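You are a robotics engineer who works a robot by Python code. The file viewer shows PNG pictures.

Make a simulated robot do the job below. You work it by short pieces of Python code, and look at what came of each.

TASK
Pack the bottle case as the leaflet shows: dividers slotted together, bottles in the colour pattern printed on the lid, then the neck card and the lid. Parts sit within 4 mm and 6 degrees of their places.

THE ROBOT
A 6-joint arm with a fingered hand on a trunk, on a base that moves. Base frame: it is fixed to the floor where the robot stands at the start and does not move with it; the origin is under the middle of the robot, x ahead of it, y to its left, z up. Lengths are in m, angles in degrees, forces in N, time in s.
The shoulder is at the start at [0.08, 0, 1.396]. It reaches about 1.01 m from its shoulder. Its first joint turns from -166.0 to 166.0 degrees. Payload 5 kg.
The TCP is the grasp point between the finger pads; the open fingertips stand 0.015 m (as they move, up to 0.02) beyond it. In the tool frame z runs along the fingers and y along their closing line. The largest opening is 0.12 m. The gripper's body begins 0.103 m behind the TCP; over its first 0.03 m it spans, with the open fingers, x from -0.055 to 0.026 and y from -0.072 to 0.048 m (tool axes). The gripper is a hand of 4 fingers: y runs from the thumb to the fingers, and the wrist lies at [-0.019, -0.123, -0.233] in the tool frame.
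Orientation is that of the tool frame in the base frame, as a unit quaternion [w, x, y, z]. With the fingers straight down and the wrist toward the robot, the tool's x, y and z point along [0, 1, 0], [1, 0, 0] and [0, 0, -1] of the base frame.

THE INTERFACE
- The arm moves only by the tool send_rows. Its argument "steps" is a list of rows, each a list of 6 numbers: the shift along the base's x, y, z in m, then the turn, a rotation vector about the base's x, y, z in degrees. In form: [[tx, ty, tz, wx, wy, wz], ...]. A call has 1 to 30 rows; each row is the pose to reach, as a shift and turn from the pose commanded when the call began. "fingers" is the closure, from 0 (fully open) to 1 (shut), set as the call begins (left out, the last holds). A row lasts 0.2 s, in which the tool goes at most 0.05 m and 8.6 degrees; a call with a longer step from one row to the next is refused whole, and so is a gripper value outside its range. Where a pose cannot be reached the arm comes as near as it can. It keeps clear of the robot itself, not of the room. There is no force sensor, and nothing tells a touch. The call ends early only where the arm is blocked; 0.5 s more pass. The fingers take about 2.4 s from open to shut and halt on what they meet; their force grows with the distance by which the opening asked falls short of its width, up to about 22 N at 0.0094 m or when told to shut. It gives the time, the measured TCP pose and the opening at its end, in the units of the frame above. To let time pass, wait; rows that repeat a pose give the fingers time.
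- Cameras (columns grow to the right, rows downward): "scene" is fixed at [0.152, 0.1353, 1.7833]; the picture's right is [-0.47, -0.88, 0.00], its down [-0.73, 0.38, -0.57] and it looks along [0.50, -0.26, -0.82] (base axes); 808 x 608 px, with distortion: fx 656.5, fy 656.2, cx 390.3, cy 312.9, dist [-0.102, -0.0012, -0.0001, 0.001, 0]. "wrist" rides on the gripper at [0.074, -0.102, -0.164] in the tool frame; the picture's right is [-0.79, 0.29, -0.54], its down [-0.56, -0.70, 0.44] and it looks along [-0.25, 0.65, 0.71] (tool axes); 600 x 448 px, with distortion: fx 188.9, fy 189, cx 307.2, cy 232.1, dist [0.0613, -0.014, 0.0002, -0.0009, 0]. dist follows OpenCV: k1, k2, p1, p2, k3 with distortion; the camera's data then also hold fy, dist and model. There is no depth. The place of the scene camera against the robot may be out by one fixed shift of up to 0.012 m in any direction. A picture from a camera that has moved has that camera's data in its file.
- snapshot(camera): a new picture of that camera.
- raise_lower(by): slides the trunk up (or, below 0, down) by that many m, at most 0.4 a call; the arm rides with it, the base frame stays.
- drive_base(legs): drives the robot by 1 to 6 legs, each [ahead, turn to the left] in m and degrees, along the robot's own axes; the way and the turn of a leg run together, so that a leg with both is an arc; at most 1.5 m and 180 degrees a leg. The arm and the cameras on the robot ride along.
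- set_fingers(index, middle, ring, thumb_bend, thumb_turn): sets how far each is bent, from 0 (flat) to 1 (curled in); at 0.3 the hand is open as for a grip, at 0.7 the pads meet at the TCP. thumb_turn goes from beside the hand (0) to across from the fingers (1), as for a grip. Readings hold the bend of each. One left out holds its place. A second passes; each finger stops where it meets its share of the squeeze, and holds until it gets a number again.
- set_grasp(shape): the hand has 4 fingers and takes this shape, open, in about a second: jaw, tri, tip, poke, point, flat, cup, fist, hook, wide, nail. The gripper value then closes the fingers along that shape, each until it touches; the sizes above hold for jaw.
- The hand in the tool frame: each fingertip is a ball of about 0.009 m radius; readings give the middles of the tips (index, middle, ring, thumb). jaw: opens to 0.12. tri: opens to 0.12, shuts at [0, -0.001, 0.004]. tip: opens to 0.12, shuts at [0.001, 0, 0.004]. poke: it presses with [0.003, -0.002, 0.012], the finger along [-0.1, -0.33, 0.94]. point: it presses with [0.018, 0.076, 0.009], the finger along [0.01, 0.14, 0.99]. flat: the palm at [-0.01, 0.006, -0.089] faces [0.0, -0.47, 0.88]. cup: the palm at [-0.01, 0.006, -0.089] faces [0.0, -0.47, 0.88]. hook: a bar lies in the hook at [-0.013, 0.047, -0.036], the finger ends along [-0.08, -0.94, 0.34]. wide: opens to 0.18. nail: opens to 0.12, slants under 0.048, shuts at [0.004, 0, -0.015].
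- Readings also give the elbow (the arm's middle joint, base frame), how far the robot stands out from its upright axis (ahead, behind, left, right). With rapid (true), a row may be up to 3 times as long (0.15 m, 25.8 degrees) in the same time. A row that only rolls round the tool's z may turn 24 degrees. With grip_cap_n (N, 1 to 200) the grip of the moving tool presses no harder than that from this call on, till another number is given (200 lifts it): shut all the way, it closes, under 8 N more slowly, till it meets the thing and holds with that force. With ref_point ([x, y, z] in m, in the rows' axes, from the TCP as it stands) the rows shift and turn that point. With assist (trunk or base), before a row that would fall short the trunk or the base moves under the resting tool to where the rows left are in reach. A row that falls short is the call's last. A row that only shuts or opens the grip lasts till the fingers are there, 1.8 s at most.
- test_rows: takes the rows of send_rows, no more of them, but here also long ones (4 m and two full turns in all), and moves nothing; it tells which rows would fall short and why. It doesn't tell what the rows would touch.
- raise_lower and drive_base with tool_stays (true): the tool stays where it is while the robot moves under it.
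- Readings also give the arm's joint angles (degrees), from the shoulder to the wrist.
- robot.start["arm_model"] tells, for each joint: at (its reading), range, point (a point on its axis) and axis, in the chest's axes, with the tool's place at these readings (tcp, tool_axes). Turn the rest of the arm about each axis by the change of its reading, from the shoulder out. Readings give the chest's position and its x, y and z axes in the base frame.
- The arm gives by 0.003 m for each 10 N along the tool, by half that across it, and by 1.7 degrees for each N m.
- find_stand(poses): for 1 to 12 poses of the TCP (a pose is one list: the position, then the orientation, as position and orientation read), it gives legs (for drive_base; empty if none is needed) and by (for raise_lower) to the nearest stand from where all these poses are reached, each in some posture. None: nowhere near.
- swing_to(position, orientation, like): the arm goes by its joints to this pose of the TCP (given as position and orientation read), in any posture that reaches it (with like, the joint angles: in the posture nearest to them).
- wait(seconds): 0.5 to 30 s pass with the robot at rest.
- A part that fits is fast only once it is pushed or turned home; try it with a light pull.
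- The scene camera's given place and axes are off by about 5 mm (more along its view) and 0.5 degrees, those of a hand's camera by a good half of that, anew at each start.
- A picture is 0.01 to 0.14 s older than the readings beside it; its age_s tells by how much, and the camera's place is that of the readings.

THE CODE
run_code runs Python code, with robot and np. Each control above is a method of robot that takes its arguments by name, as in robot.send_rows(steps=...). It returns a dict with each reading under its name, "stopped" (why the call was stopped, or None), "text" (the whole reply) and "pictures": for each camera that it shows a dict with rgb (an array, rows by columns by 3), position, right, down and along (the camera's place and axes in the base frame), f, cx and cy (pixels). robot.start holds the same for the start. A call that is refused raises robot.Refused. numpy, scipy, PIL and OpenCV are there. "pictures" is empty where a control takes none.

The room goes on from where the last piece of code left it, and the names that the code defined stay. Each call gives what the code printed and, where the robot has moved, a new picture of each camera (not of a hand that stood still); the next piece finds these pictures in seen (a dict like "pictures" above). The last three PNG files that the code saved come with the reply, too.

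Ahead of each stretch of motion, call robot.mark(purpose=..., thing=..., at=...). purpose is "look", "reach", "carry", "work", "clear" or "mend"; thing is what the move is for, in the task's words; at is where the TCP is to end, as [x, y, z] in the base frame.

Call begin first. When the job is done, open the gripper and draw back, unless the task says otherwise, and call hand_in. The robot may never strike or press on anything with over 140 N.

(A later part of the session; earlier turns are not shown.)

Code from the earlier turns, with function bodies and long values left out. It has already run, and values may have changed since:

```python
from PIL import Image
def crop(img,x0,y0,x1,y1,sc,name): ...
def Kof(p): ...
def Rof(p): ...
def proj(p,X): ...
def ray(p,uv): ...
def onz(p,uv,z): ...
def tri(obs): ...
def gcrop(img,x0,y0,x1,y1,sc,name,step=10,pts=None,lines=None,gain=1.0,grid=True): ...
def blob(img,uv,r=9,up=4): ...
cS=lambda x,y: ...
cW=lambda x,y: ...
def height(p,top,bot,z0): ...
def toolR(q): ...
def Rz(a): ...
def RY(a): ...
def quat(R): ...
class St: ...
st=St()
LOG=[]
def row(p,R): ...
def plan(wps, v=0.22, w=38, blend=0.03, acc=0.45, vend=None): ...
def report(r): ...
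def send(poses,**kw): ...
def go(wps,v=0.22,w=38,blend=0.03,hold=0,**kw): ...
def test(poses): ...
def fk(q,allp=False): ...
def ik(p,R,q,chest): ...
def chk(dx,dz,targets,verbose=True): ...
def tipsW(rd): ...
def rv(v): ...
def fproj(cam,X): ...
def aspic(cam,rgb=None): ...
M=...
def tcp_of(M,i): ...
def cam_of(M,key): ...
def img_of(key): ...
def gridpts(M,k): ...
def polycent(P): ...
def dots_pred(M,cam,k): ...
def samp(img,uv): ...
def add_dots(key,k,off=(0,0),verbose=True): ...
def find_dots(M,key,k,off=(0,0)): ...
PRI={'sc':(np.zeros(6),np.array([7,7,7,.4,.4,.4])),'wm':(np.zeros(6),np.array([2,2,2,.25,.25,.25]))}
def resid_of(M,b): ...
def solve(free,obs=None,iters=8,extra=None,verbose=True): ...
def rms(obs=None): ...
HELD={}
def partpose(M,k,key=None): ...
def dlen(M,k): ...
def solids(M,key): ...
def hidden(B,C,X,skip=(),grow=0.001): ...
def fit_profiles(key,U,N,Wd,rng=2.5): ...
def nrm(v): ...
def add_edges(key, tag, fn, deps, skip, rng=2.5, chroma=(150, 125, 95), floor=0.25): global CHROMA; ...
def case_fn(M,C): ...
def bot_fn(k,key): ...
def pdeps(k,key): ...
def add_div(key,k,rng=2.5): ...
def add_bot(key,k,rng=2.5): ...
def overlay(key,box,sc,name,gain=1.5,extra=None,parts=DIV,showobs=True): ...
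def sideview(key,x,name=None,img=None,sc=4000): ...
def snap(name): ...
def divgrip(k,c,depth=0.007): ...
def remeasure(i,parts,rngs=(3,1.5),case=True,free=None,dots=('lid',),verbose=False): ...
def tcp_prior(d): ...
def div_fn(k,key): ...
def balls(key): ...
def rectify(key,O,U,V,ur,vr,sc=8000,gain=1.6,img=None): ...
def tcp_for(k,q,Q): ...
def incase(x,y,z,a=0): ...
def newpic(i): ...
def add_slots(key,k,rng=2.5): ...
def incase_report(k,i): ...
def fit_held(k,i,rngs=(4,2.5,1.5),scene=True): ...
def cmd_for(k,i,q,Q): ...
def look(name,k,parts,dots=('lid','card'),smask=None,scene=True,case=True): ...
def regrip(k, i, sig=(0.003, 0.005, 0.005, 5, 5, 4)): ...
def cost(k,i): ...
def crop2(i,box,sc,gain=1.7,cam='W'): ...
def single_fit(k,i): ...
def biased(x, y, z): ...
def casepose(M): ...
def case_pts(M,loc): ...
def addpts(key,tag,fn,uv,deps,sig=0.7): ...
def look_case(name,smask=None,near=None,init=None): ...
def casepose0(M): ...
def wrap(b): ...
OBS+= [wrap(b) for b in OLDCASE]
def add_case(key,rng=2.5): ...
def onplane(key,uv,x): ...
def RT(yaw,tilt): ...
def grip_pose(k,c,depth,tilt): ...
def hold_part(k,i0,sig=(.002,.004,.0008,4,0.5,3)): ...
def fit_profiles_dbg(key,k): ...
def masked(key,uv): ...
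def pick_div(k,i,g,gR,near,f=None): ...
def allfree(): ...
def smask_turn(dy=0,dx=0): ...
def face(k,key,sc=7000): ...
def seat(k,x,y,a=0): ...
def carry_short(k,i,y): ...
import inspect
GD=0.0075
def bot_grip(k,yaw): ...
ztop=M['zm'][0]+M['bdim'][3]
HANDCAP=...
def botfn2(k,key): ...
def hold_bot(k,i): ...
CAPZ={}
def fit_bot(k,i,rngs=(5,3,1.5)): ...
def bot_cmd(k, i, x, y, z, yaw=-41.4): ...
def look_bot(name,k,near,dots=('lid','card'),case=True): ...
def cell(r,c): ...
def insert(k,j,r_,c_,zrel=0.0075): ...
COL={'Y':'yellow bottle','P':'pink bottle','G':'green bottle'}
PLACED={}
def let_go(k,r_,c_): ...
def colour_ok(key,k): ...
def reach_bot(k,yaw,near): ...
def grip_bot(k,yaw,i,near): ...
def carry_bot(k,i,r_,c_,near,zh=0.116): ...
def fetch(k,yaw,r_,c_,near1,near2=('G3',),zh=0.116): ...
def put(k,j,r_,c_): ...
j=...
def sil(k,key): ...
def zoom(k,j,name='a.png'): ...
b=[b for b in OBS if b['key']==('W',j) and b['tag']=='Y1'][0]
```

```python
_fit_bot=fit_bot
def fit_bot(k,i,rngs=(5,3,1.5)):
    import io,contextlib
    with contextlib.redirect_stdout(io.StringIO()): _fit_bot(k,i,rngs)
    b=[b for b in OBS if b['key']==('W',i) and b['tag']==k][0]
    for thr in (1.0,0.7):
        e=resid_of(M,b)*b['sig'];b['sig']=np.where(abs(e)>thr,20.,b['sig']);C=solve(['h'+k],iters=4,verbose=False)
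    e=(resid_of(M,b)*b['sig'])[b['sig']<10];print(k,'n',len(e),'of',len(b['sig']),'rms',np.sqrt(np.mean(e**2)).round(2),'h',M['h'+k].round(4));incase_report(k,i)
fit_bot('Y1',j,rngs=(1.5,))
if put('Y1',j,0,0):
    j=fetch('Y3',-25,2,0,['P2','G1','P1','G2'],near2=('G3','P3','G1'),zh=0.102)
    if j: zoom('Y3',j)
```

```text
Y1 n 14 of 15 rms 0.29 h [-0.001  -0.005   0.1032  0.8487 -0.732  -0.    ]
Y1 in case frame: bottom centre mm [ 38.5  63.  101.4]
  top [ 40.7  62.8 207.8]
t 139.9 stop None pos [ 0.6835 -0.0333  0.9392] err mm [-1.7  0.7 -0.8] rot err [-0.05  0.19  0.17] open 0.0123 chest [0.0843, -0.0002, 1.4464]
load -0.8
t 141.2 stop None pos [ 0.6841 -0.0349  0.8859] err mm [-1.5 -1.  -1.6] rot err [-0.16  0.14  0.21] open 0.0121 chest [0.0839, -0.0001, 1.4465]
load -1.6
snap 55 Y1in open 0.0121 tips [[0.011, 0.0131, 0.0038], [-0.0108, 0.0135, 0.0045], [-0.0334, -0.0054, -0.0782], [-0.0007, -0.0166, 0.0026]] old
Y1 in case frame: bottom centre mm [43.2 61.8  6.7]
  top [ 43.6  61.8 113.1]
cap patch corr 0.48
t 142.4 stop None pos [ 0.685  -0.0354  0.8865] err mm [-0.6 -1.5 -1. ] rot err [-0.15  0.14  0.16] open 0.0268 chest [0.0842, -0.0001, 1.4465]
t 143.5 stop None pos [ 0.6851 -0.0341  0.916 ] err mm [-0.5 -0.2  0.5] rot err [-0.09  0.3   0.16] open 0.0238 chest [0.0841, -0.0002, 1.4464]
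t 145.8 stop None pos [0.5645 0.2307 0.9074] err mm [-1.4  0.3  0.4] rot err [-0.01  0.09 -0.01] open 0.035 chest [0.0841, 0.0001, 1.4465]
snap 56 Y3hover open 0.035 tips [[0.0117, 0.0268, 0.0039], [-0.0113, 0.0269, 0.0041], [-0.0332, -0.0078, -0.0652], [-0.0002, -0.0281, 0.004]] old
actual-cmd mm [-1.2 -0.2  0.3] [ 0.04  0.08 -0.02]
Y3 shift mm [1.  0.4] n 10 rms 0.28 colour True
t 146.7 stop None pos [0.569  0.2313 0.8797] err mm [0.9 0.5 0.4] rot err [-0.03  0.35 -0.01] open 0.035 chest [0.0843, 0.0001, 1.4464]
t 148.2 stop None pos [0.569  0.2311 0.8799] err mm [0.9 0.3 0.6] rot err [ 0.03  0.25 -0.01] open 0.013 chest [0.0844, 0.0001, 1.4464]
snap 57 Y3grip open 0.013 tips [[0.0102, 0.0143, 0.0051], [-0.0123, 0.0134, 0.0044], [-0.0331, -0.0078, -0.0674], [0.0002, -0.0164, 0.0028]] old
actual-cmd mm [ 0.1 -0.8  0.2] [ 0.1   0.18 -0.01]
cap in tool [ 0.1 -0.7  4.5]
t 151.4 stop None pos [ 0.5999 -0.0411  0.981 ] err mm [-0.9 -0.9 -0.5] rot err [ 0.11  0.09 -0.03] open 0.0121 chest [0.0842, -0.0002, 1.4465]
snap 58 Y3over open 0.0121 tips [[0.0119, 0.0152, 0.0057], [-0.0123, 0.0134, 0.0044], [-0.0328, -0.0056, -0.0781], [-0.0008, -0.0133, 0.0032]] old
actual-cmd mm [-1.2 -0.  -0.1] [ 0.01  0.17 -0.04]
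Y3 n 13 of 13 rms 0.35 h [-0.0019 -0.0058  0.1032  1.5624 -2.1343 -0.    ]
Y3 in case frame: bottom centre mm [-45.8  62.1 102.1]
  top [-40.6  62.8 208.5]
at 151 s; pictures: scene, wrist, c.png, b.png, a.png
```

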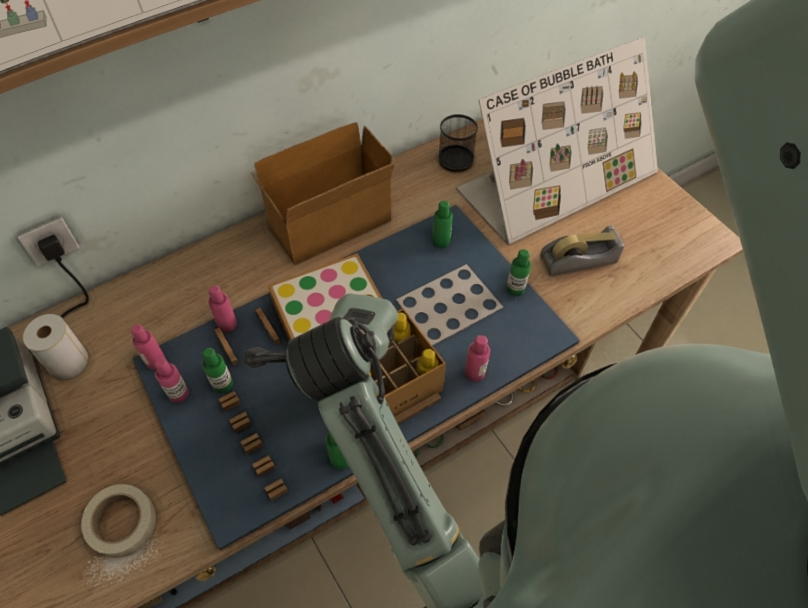

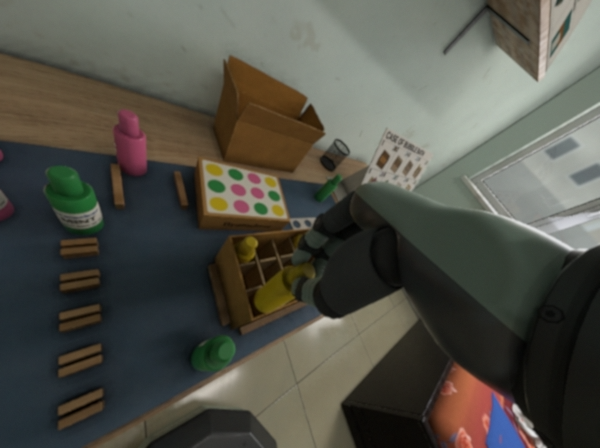

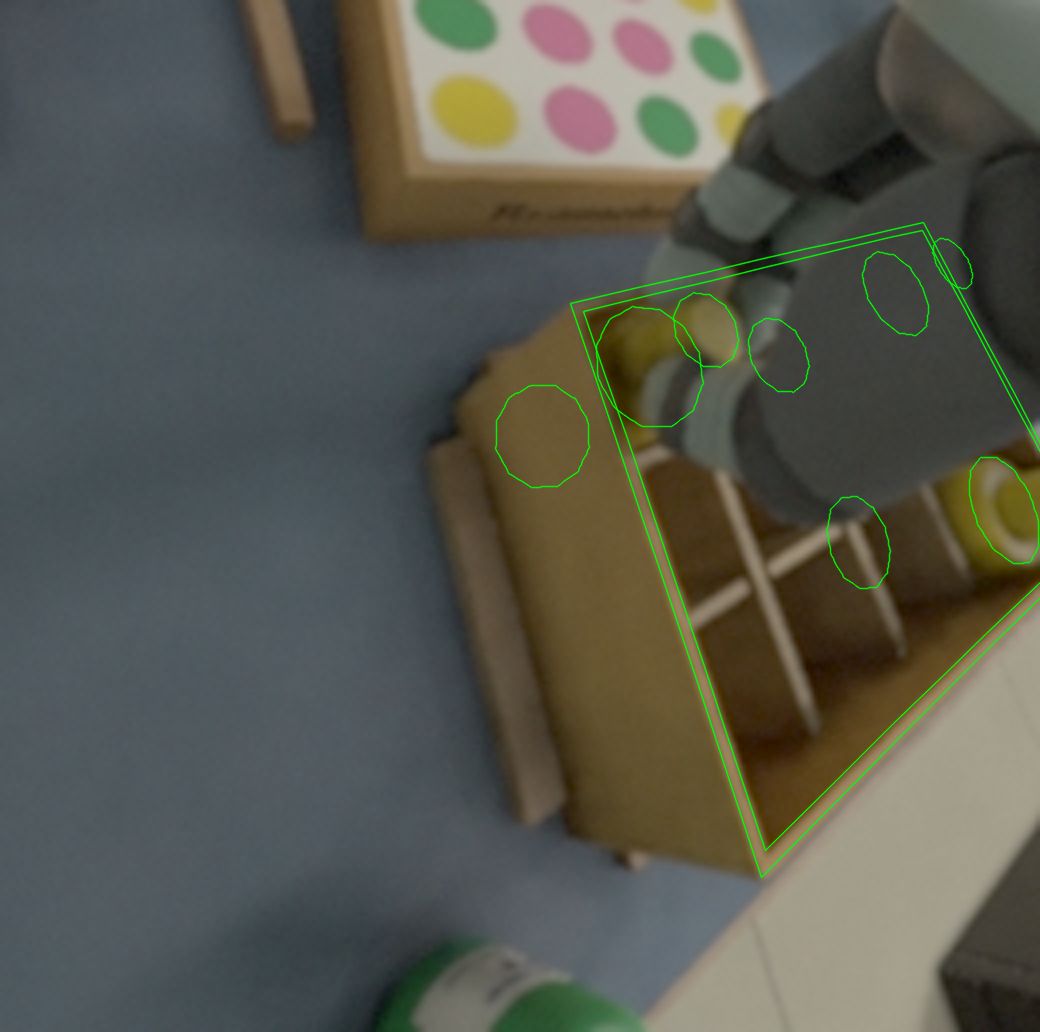

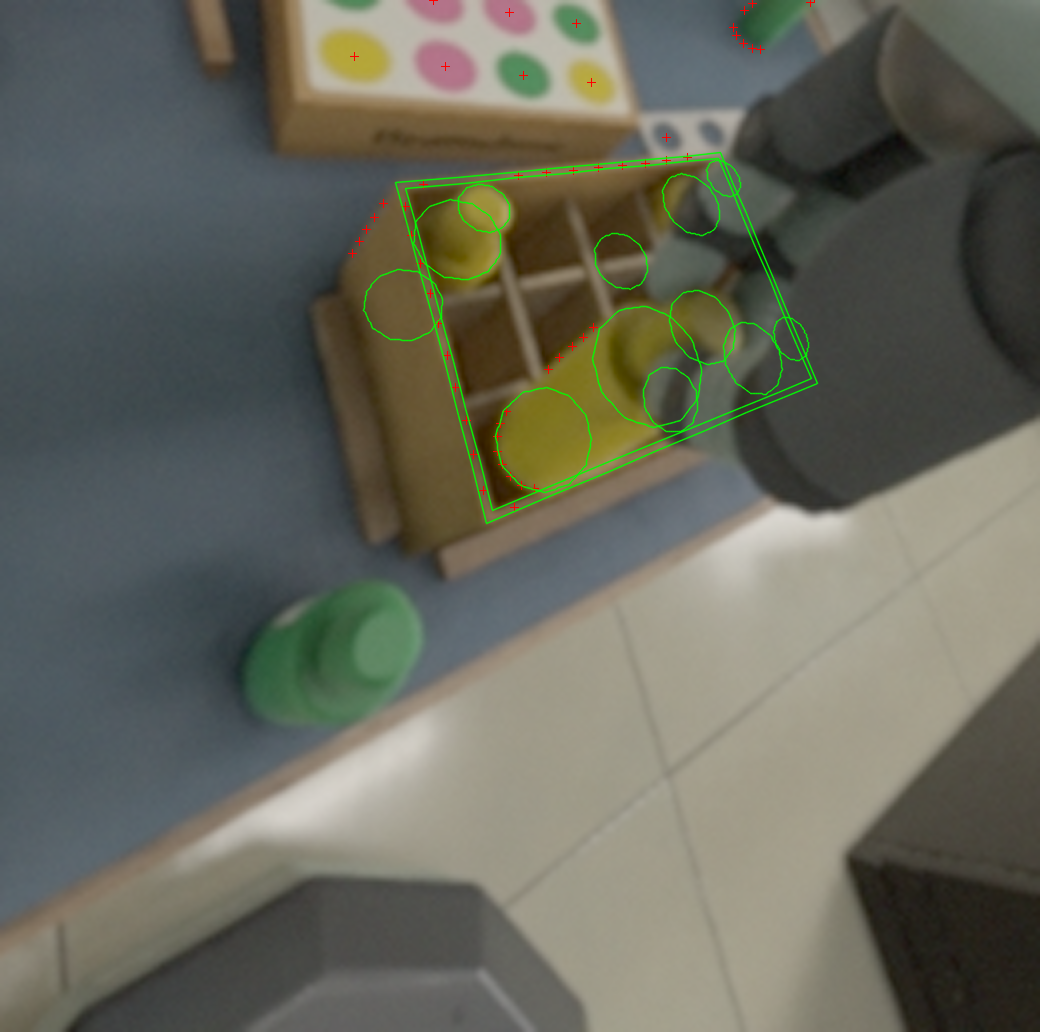

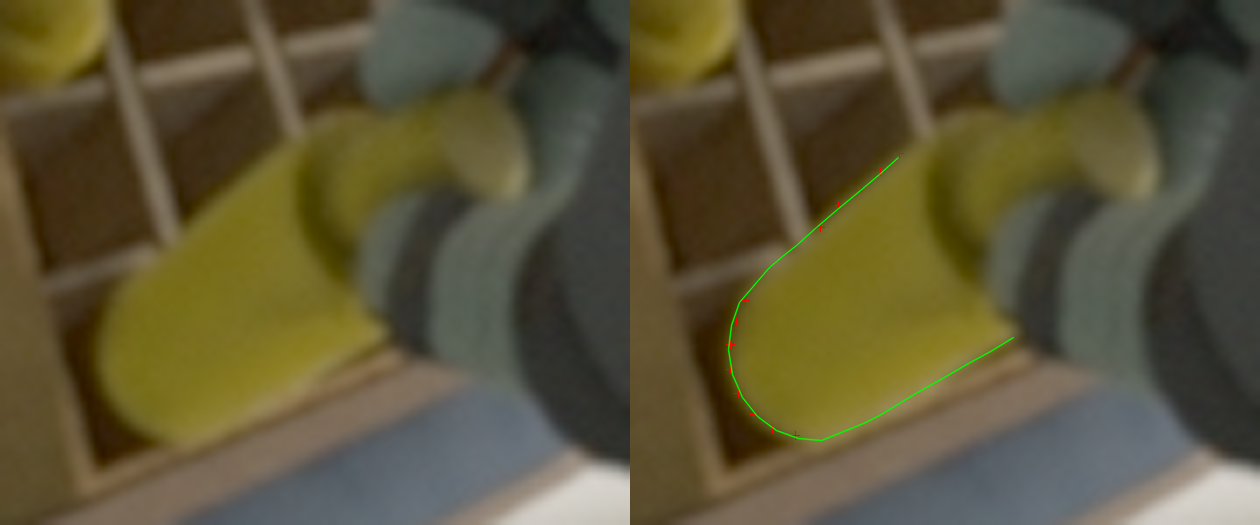

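```python
src=inspect.getsource(insert).replace("if z0>0.106: w.append(bot_cmd(k,j,cx+bx,cy+by,0.100)+(0.06,))","w.append(bot_cmd(k,j,cx+bx,cy+by,0.097)+(0.035,))").replace("w+=[bot_cmd(k,j,cx+bx,cy+by,0.092)+(0.04,),","w+=[bot_cmd(k,j,cx+bx,cy+by,0.089)+(0.04,),").replace("cx+0.0008,cy-0.0002","cx+0.0005,cy")
exec(src)
if put('Y3',j,2,0):
    j=fetch('P4',-41.4,1,2,['G4','G3'],near2=('G3','P3'),zh=0.102)
    if j: zoom('P4',j,'c.png')
```

```text
t 153.5 stop None pos [ 0.5996 -0.0411  0.9383] err mm [-0.4 -0.5 -1.1] rot err [-0.13  0.21 -0.14] open 0.0112 chest [0.0843, -0.0001, 1.4465]
load -1.1
t 154.9 stop None pos [ 0.6001 -0.0401  0.887 ] err mm [0.  0.3 0.1] rot err [ 0.02  0.41 -0.03] open 0.0117 chest [0.0843, -0.0001, 1.4465]
load 0.1
snap 59 Y3in open 0.0117 tips [[0.0119, 0.0152, 0.0057], [-0.0126, 0.0127, 0.0041], [-0.0328, -0.0056, -0.0781], [-0.0008, -0.0133, 0.0032]] old
Y3 in case frame: bottom centre mm [-41.2  62.1   7.3]
  top [-41.1  62.  113.8]
cap patch corr 0.92
t 156.4 stop None pos [ 0.5999 -0.0406  0.8879] err mm [-0.2 -0.2  1. ] rot err [-0.19  0.31 -0.04] open 0.0229 chest [0.0842, -0.0001, 1.4465]
t 157.5 stop None pos [ 0.5991 -0.0417  0.9143] err mm [-1.  -1.3 -0.6] rot err [-0.19  0.31 -0.04] open 0.0228 chest [0.0842, -0.0001, 1.4464]
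t 159.8 stop None pos [ 0.5878 -0.257   0.9066] err mm [-1.7  0.2 -0.4] rot err [-0.01 -0.01  0.07] open 0.0329 chest [0.0841, -0.0002, 1.4465]
snap 60 P4hover open 0.0329 tips [[0.0106, 0.027, 0.0052], [-0.0112, 0.0268, 0.0054], [-0.0329, -0.0081, -0.0662], [-0.0004, -0.0282, 0.0039]] old
actual-cmd mm [-0.8 -0.5 -0.6] [ 0.16 -0.15  0.15]
P4 shift mm [-0.1 -0.5] n 6 rms 0.1 colour True
NOT WHERE EXPECTED
at 160 s; pictures: scene, wrist, c.png, a.png
```

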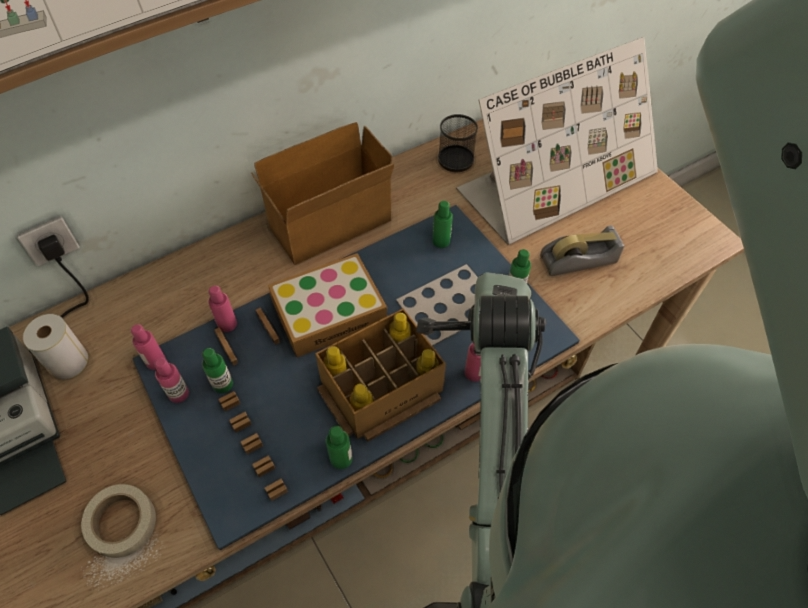

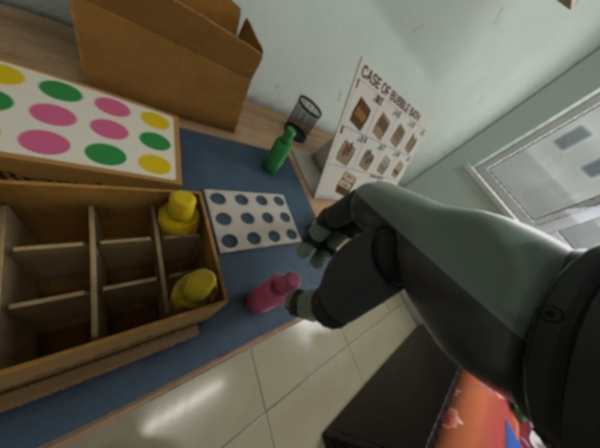

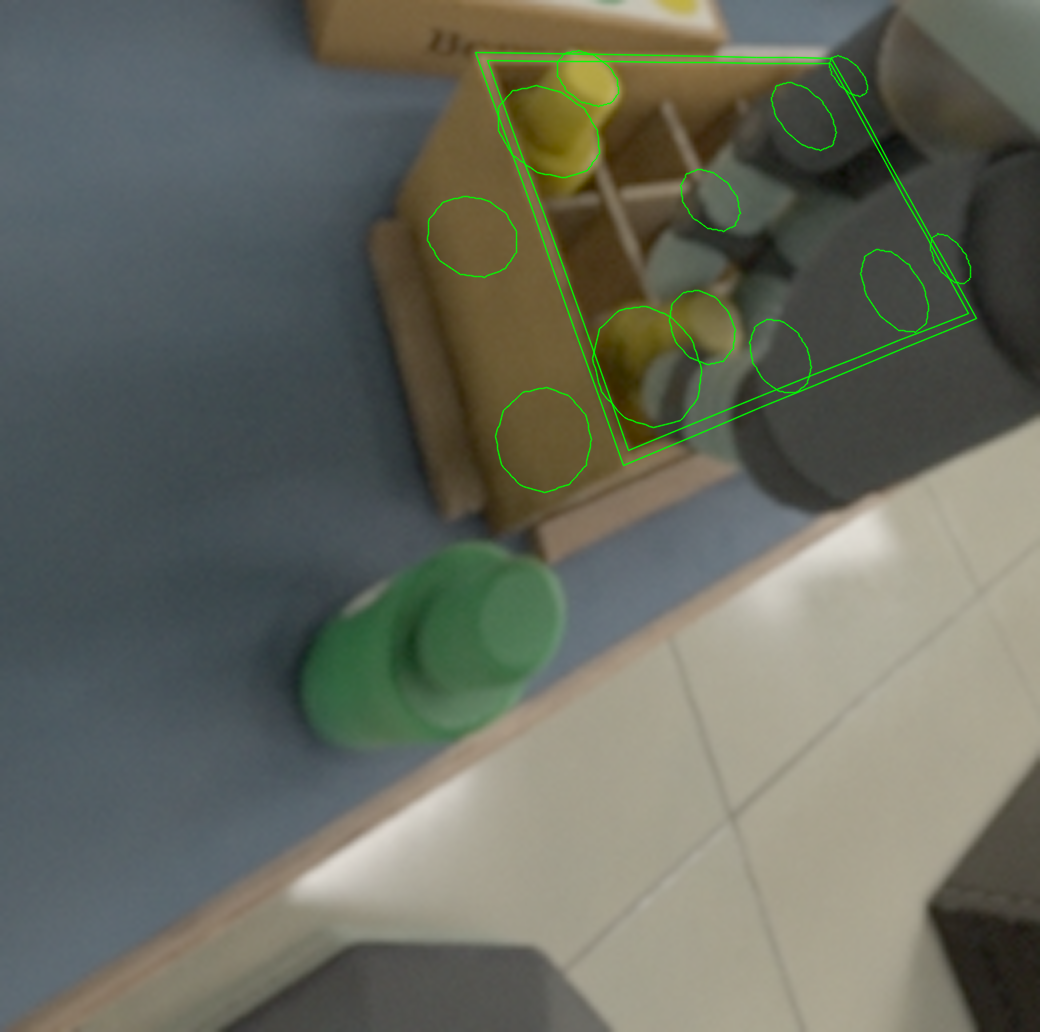

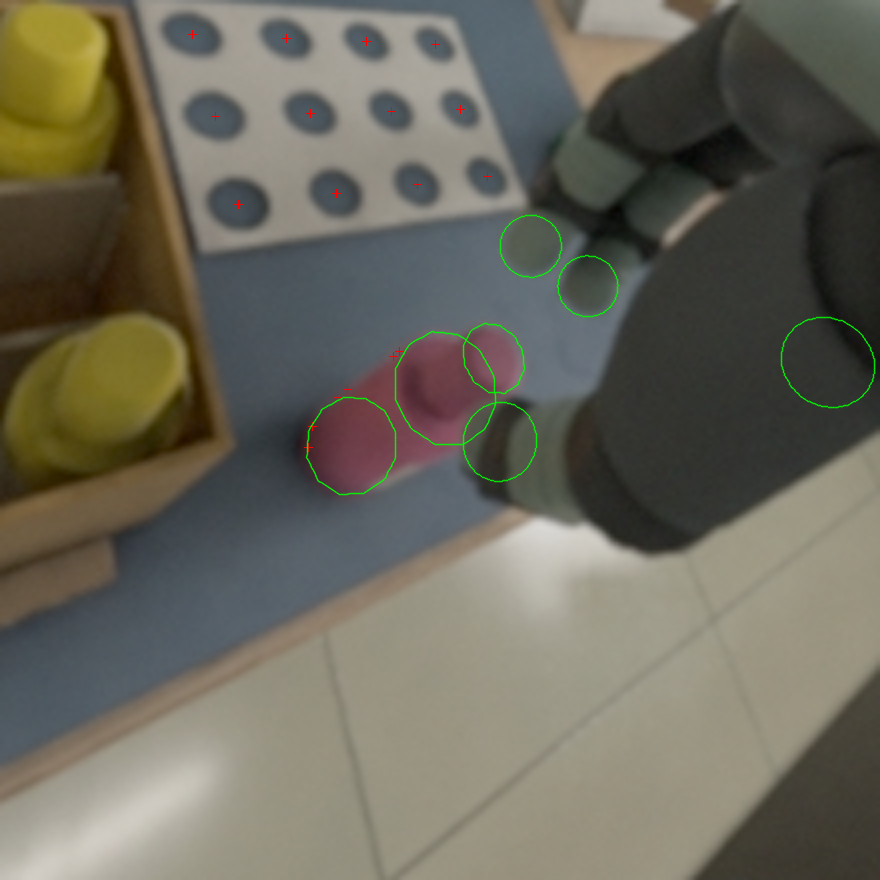

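```python
exec(inspect.getsource(reach_bot).replace("n>=7","n>=5"))
i,good=grip_bot('P4',-41.4,60,['G4','G3'])
if good:
    j=carry_bot('P4',i,1,2,('G3','P3'),0.102);zoom('P4',j,'c.png')
```

```text
t 160.8 stop None pos [ 0.5891 -0.2572  0.879 ] err mm [-1.7 -0.5 -0.8] rot err [-0.01 -0.01  0.07] open 0.0329 chest [0.0842, -0.0002, 1.4465]
t 162.1 stop None pos [ 0.5892 -0.2572  0.8786] err mm [-1.6 -0.5 -1.2] rot err [-0.01 -0.01  0.07] open 0.0133 chest [0.0844, -0.0003, 1.4464]
snap 61 P4grip open 0.0133 tips [[0.0113, 0.0162, 0.005], [-0.0126, 0.0144, 0.0045], [-0.0327, -0.0079, -0.0691], [-0.0006, -0.0139, 0.0031]] old
actual-cmd mm [-0.4 -1.7 -0.9] [ 0.13 -0.16  0.16]
cap in tool [ 0.5 -0.3  3.9]
t 164.8 stop None pos [ 0.6482 -0.1222  0.9796] err mm [ 0.8 -0.5 -1.3] rot err [-0.09  0.05  0.07] open 0.0133 chest [0.0843, -0.0002, 1.4465]
snap 62 P4over open 0.0133 tips [[0.0121, 0.0175, 0.0032], [-0.0116, 0.0126, 0.004], [-0.0328, -0.0049, -0.0775], [-0.0006, -0.0139, 0.0031]] old
actual-cmd mm [ 1.1 -0.4 -0.6] [-0.07  0.05  0.03]
P4 n 14 of 20 rms 0.39 h [ 0.0008 -0.0045  0.1027  0.3018  0.6881  0.    ]
P4 in case frame: bottom centre mm [  1.6 -21.9 101.5]
  top [  1.2 -23.1 208. ]
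at 165 s; pictures: scene, wrist, b.png, c.png
```

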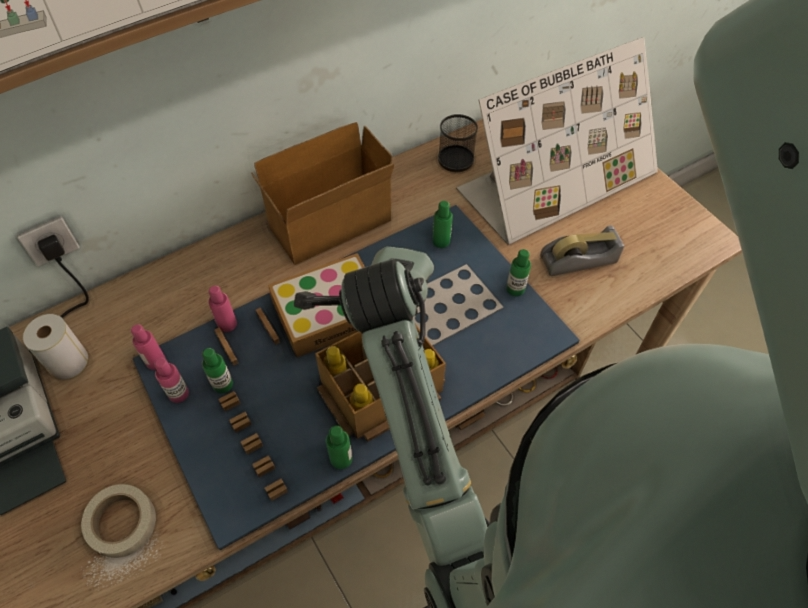

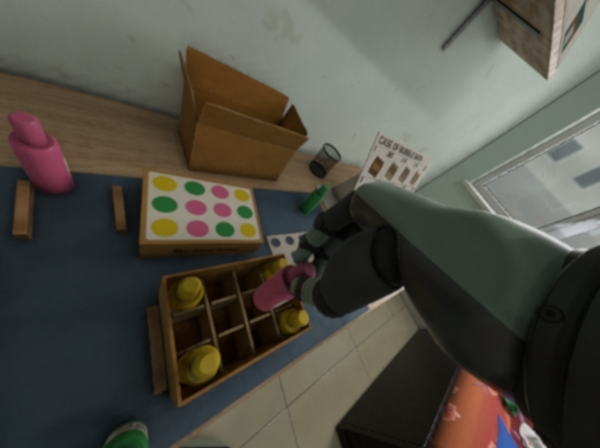

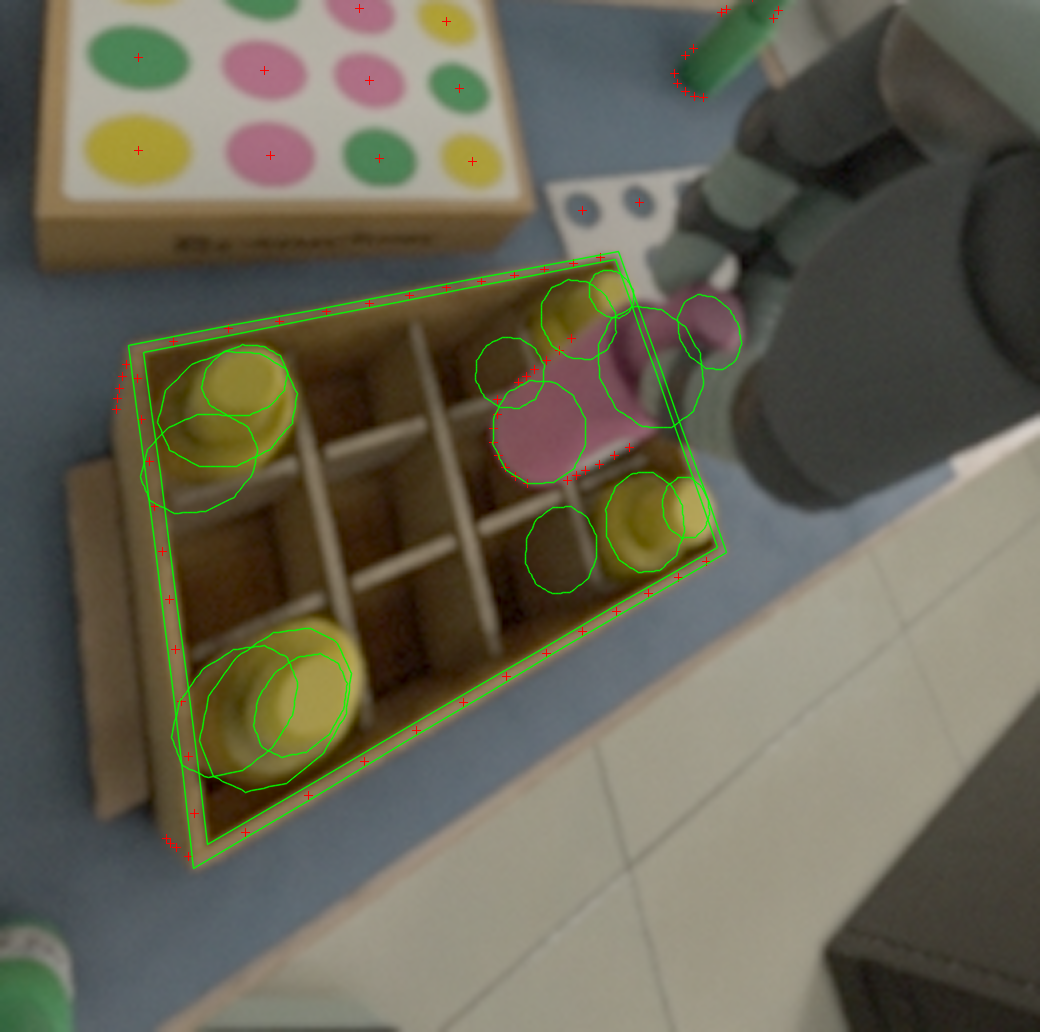

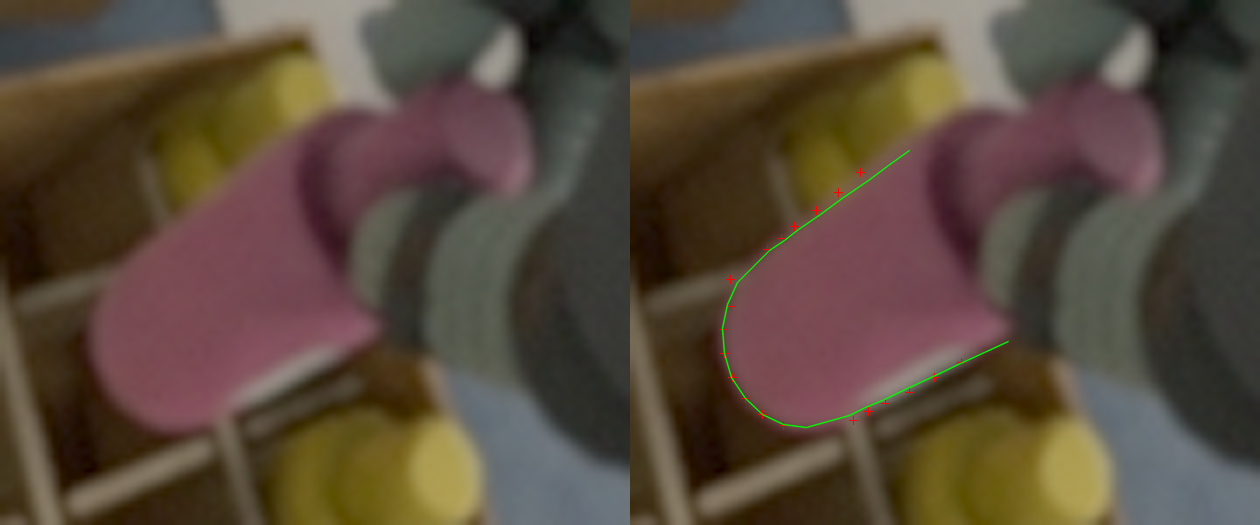

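```python
def capcentre(i):
    T=np.array(LOG[i]['rd']['fingertips'])[[0,1,3],:2];A=2*(T[1:]-T[0]);b=(T[1:]**2).sum(1)-(T[0]**2).sum()
    return np.linalg.solve(A,b)
def capfn(k,key):
    def fn(M,C):
        p,R=partpose(M,k,key);rb,rc,hs,ht=M['bdim'];c=(C-p)@R;az=np.arctan2(c[1],c[0]);A=[];T=[]
        for o in range(90,271,22):
            a=az+np.radians(o);A.append([rc*np.cos(a),rc*np.sin(a),ht-0.0005]);T.append([-np.sin(a),np.cos(a),0])
        A=np.array(A)@R.T+p;return A,A,np.array(T,float)@R.T
    return fn
def fit_bot(k,i,rngs=(5,3,1.5)):
    key=('W',i);OBS[:]=[b for b in OBS if not ('h'+k in b['deps'])]
    def pin(M,cam):
        h=M['h'+k];return (h[:3]+rv(h[3:6])@HELD[k][2]@[0,0,M['bdim'][3]-GD])[None,:]*1e3
    c=capcentre(i)*1e3
    OBS.append(dict(key=key,tag=k+'pin',fn=pin,uv=np.array([[c[0],c[1],CAPZ[k]*1e3]]),n=None,sig=np.array([.8,.8,.5]),deps=['h'+k]))
    for rng in rngs:
        add_edges(key,k,botfn2(k,key),pdeps(k,key),(k,),rng,floor=0.3)
        if rng<4:
            sv=LOG[i]['hand'];LOG[i]['hand']=np.array([[599,447],[598,447],[599,446]])
            add_edges(key,k+'cap',capfn(k,key),pdeps(k,key),(k,),min(rng,2),floor=0.5);LOG[i]['hand']=sv
        solve(['h'+k],iters=4,verbose=False)
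    bs=[b for b in OBS if b['key']==key and b['tag'] in (k,k+'cap')]
    for thr in (1.3,0.9):
        for b in bs: e=resid_of(M,b)*b['sig'];b['sig']=np.where(abs(e)>thr,20.,b['sig'])
        solve(['h'+k],iters=4,verbose=False)
    for b in bs:
        e=(resid_of(M,b)*b['sig'])[b['sig']<10];print(b['tag'],'n',len(e),'of',len(b['sig']),'rms',np.sqrt(np.mean(e**2)).round(2),end='; ')
    print('h',M['h'+k].round(4),'pin',pin(M,None).round(1),'tips',c.round(1));incase_report(k,i)
def zoom(k,j,name='a.png'):
    key=('W',j);cam=cam_of(M,key)
    pts=np.concatenate([b['uv'] for b in OBS if b['key']==key and b['tag'] in (k,k+'cap')])
    gcrop(img_of(key),240,250,330,325,7,'t1.png',gain=1.6,grid=False)
    gcrop(img_of(key),240,250,330,325,7,'t2.png',gain=1.6,grid=False,lines=[fproj(cam,P) for P in sil(k,key)+[capfn(k,key)(M,cam[0])[0]]],pts=pts)
    Image.fromarray(np.concatenate([np.array(Image.open(f)) for f in ('t1.png','t2.png')],1)).save(name)
    import os;os.remove('t1.png');os.remove('t2.png')
fit_bot('P4',j);zoom('P4',j)
```

```text
P4 n 18 of 19 rms 0.36; P4cap n 2 of 2 rms 0.36; h [ 0.0006 -0.0048  0.1023  2.2935 -1.1919 -0.    ] pin [[3.  3.5 3.7]] tips [2.7 3. ]
P4 in case frame: bottom centre mm [  1.1 -21.8 101.9]
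  top [  5.8 -23.2 208.2]
at 165 s; pictures: a.png
```

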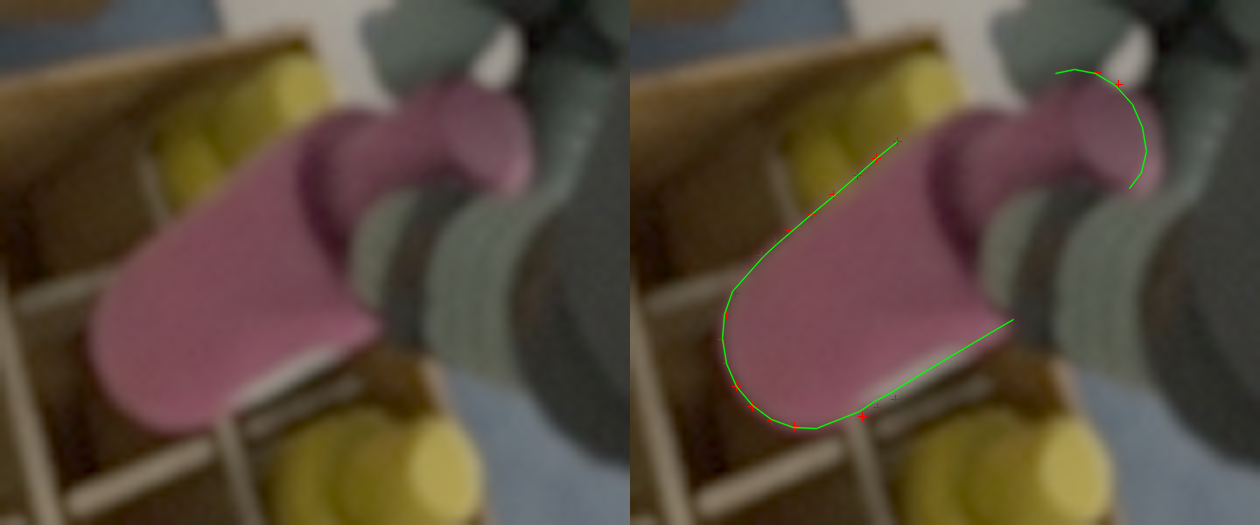

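```python
def capcentre(i):
    T=np.array(LOG[i]['rd']['fingertips']);return np.array([0.0,T[3,1]+0.0165])
fit_bot('P4',j);zoom('P4',j)
```

```text
P4 n 15 of 21 rms 0.42; P4cap n 6 of 6 rms 0.48; h [ 0.0012 -0.0048  0.1022  2.3295  0.8639  0.    ] pin [[0.  3.6 3.6]] tips [0.  2.6]
P4 in case frame: bottom centre mm [  1.6 -21.4 102. ]
  top [  3.6 -25.5 208.4]
at 165 s; pictures: a.png
```

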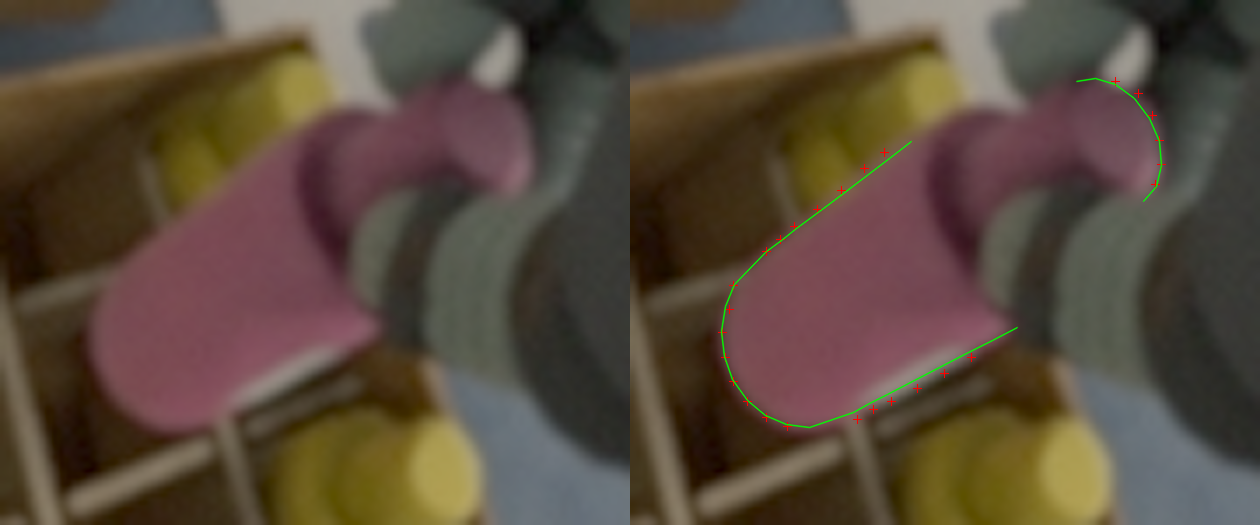

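```python
if put('P4',j,1,2):
    j=fetch('P3',-25,0,2,['P1','P2','G1'],near2=('G3',),zh=0.102)
    if j: zoom('P3',j,'c.png')
```

```text
t 166.9 stop None pos [ 0.6434 -0.1203  0.9381] err mm [-0.7 -1.9 -0.7] rot err [-0.07  0.09  0.13] open 0.0125 chest [0.0843, -0.0002, 1.4465]
load -0.7
t 168.2 stop None pos [ 0.6428 -0.1181  0.886 ] err mm [-1.3  0.1 -0.3] rot err [-0.07  0.09  0.13] open 0.0112 chest [0.0843, -0.0001, 1.4465]
load -0.3
snap 63 P4in open 0.0112 tips [[0.0121, 0.0175, 0.0032], [-0.011, 0.0138, 0.0058], [-0.0328, -0.0049, -0.0775], [0.0014, -0.0143, 0.0028]] old
P4 in case frame: bottom centre mm [ -1.8 -21.7   8.3]
  top [ -1.7 -21.9 114.8]
cap patch corr 0.69
t 169.7 stop None pos [ 0.6427 -0.118   0.8865] err mm [-1.4  0.2  0.2] rot err [-0.07  0.09  0.13] open 0.0266 chest [0.0842, -0.0001, 1.4465]
t 170.8 stop None pos [ 0.6437 -0.1174  0.9132] err mm [-0.4  0.8 -1.1] rot err [-0.18  0.04  0.13] open 0.0254 chest [0.0843, -0.0001, 1.4464]
t 173.5 stop None pos [0.8953 0.0971 0.9065] err mm [-0.2  1.4 -0.5] rot err [0.09 0.16 0.25] open 0.0365 chest [0.0841, -0.0002, 1.4465]
snap 64 P3hover open 0.0365 tips [[0.0112, 0.0268, 0.0049], [-0.0116, 0.0272, 0.0044], [-0.0334, -0.009, -0.0649], [0.0004, -0.0282, 0.0027]] old
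actual-cmd mm [ 0.5  0.3 -0.5] [0.14 0.05 0.14]
P3 shift mm [-0.2 -1.3] n 10 rms 0.4 colour True
t 174.4 stop None pos [0.896  0.094  0.8786] err mm [ 0.6 -0.7 -1.1] rot err [0.02 0.25 0.25] open 0.0365 chest [0.0843, -0.0001, 1.4465]
t 176.3 stop None pos [0.896  0.0942 0.879 ] err mm [ 0.6 -0.5 -0.7] rot err [0.09 0.16 0.09] open 0.0107 chest [0.0842, -0.0001, 1.4465]
snap 65 P3grip open 0.0107 tips [[0.0124, 0.0155, 0.0052], [-0.011, 0.0097, 0.0036], [-0.0337, -0.0076, -0.0727], [0.0016, -0.0171, 0.0033]] old
actual-cmd mm [ 0.4 -1.1 -0.1] [ 0.22 -0.05  0.13]
cap in tool [1.3 0.2 4.6]
t 179.5 stop None pos [ 0.6874 -0.1184  0.9806] err mm [-1.   0.9 -1.1] rot err [-0.06  0.04  0.07] open 0.0096 chest [0.0843, -0.0003, 1.4464]
snap 66 P3over open 0.0096 tips [[0.0117, 0.0161, 0.0054], [-0.0119, 0.0079, 0.0048], [-0.0331, -0.0056, -0.0775], [0.0003, -0.0154, 0.003]] old
actual-cmd mm [ 0.  -0.1 -0.8] [-0.19 -0.06  0.05]
P3 n 18 of 18 rms 0.46; P3cap n 5 of 5 rms 0.19; h [ 0.0025 -0.0064  0.1034  2.0215  0.7972  0.    ] pin [[1.5 1.3 4.7]] tips [0.  1.1]
P3 in case frame: bottom centre mm [ 41.5 -19.2 101.2]
  top [ 43.  -22.5 207.6]
at 180 s; pictures: scene, wrist, a.png, b.png, c.png
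```

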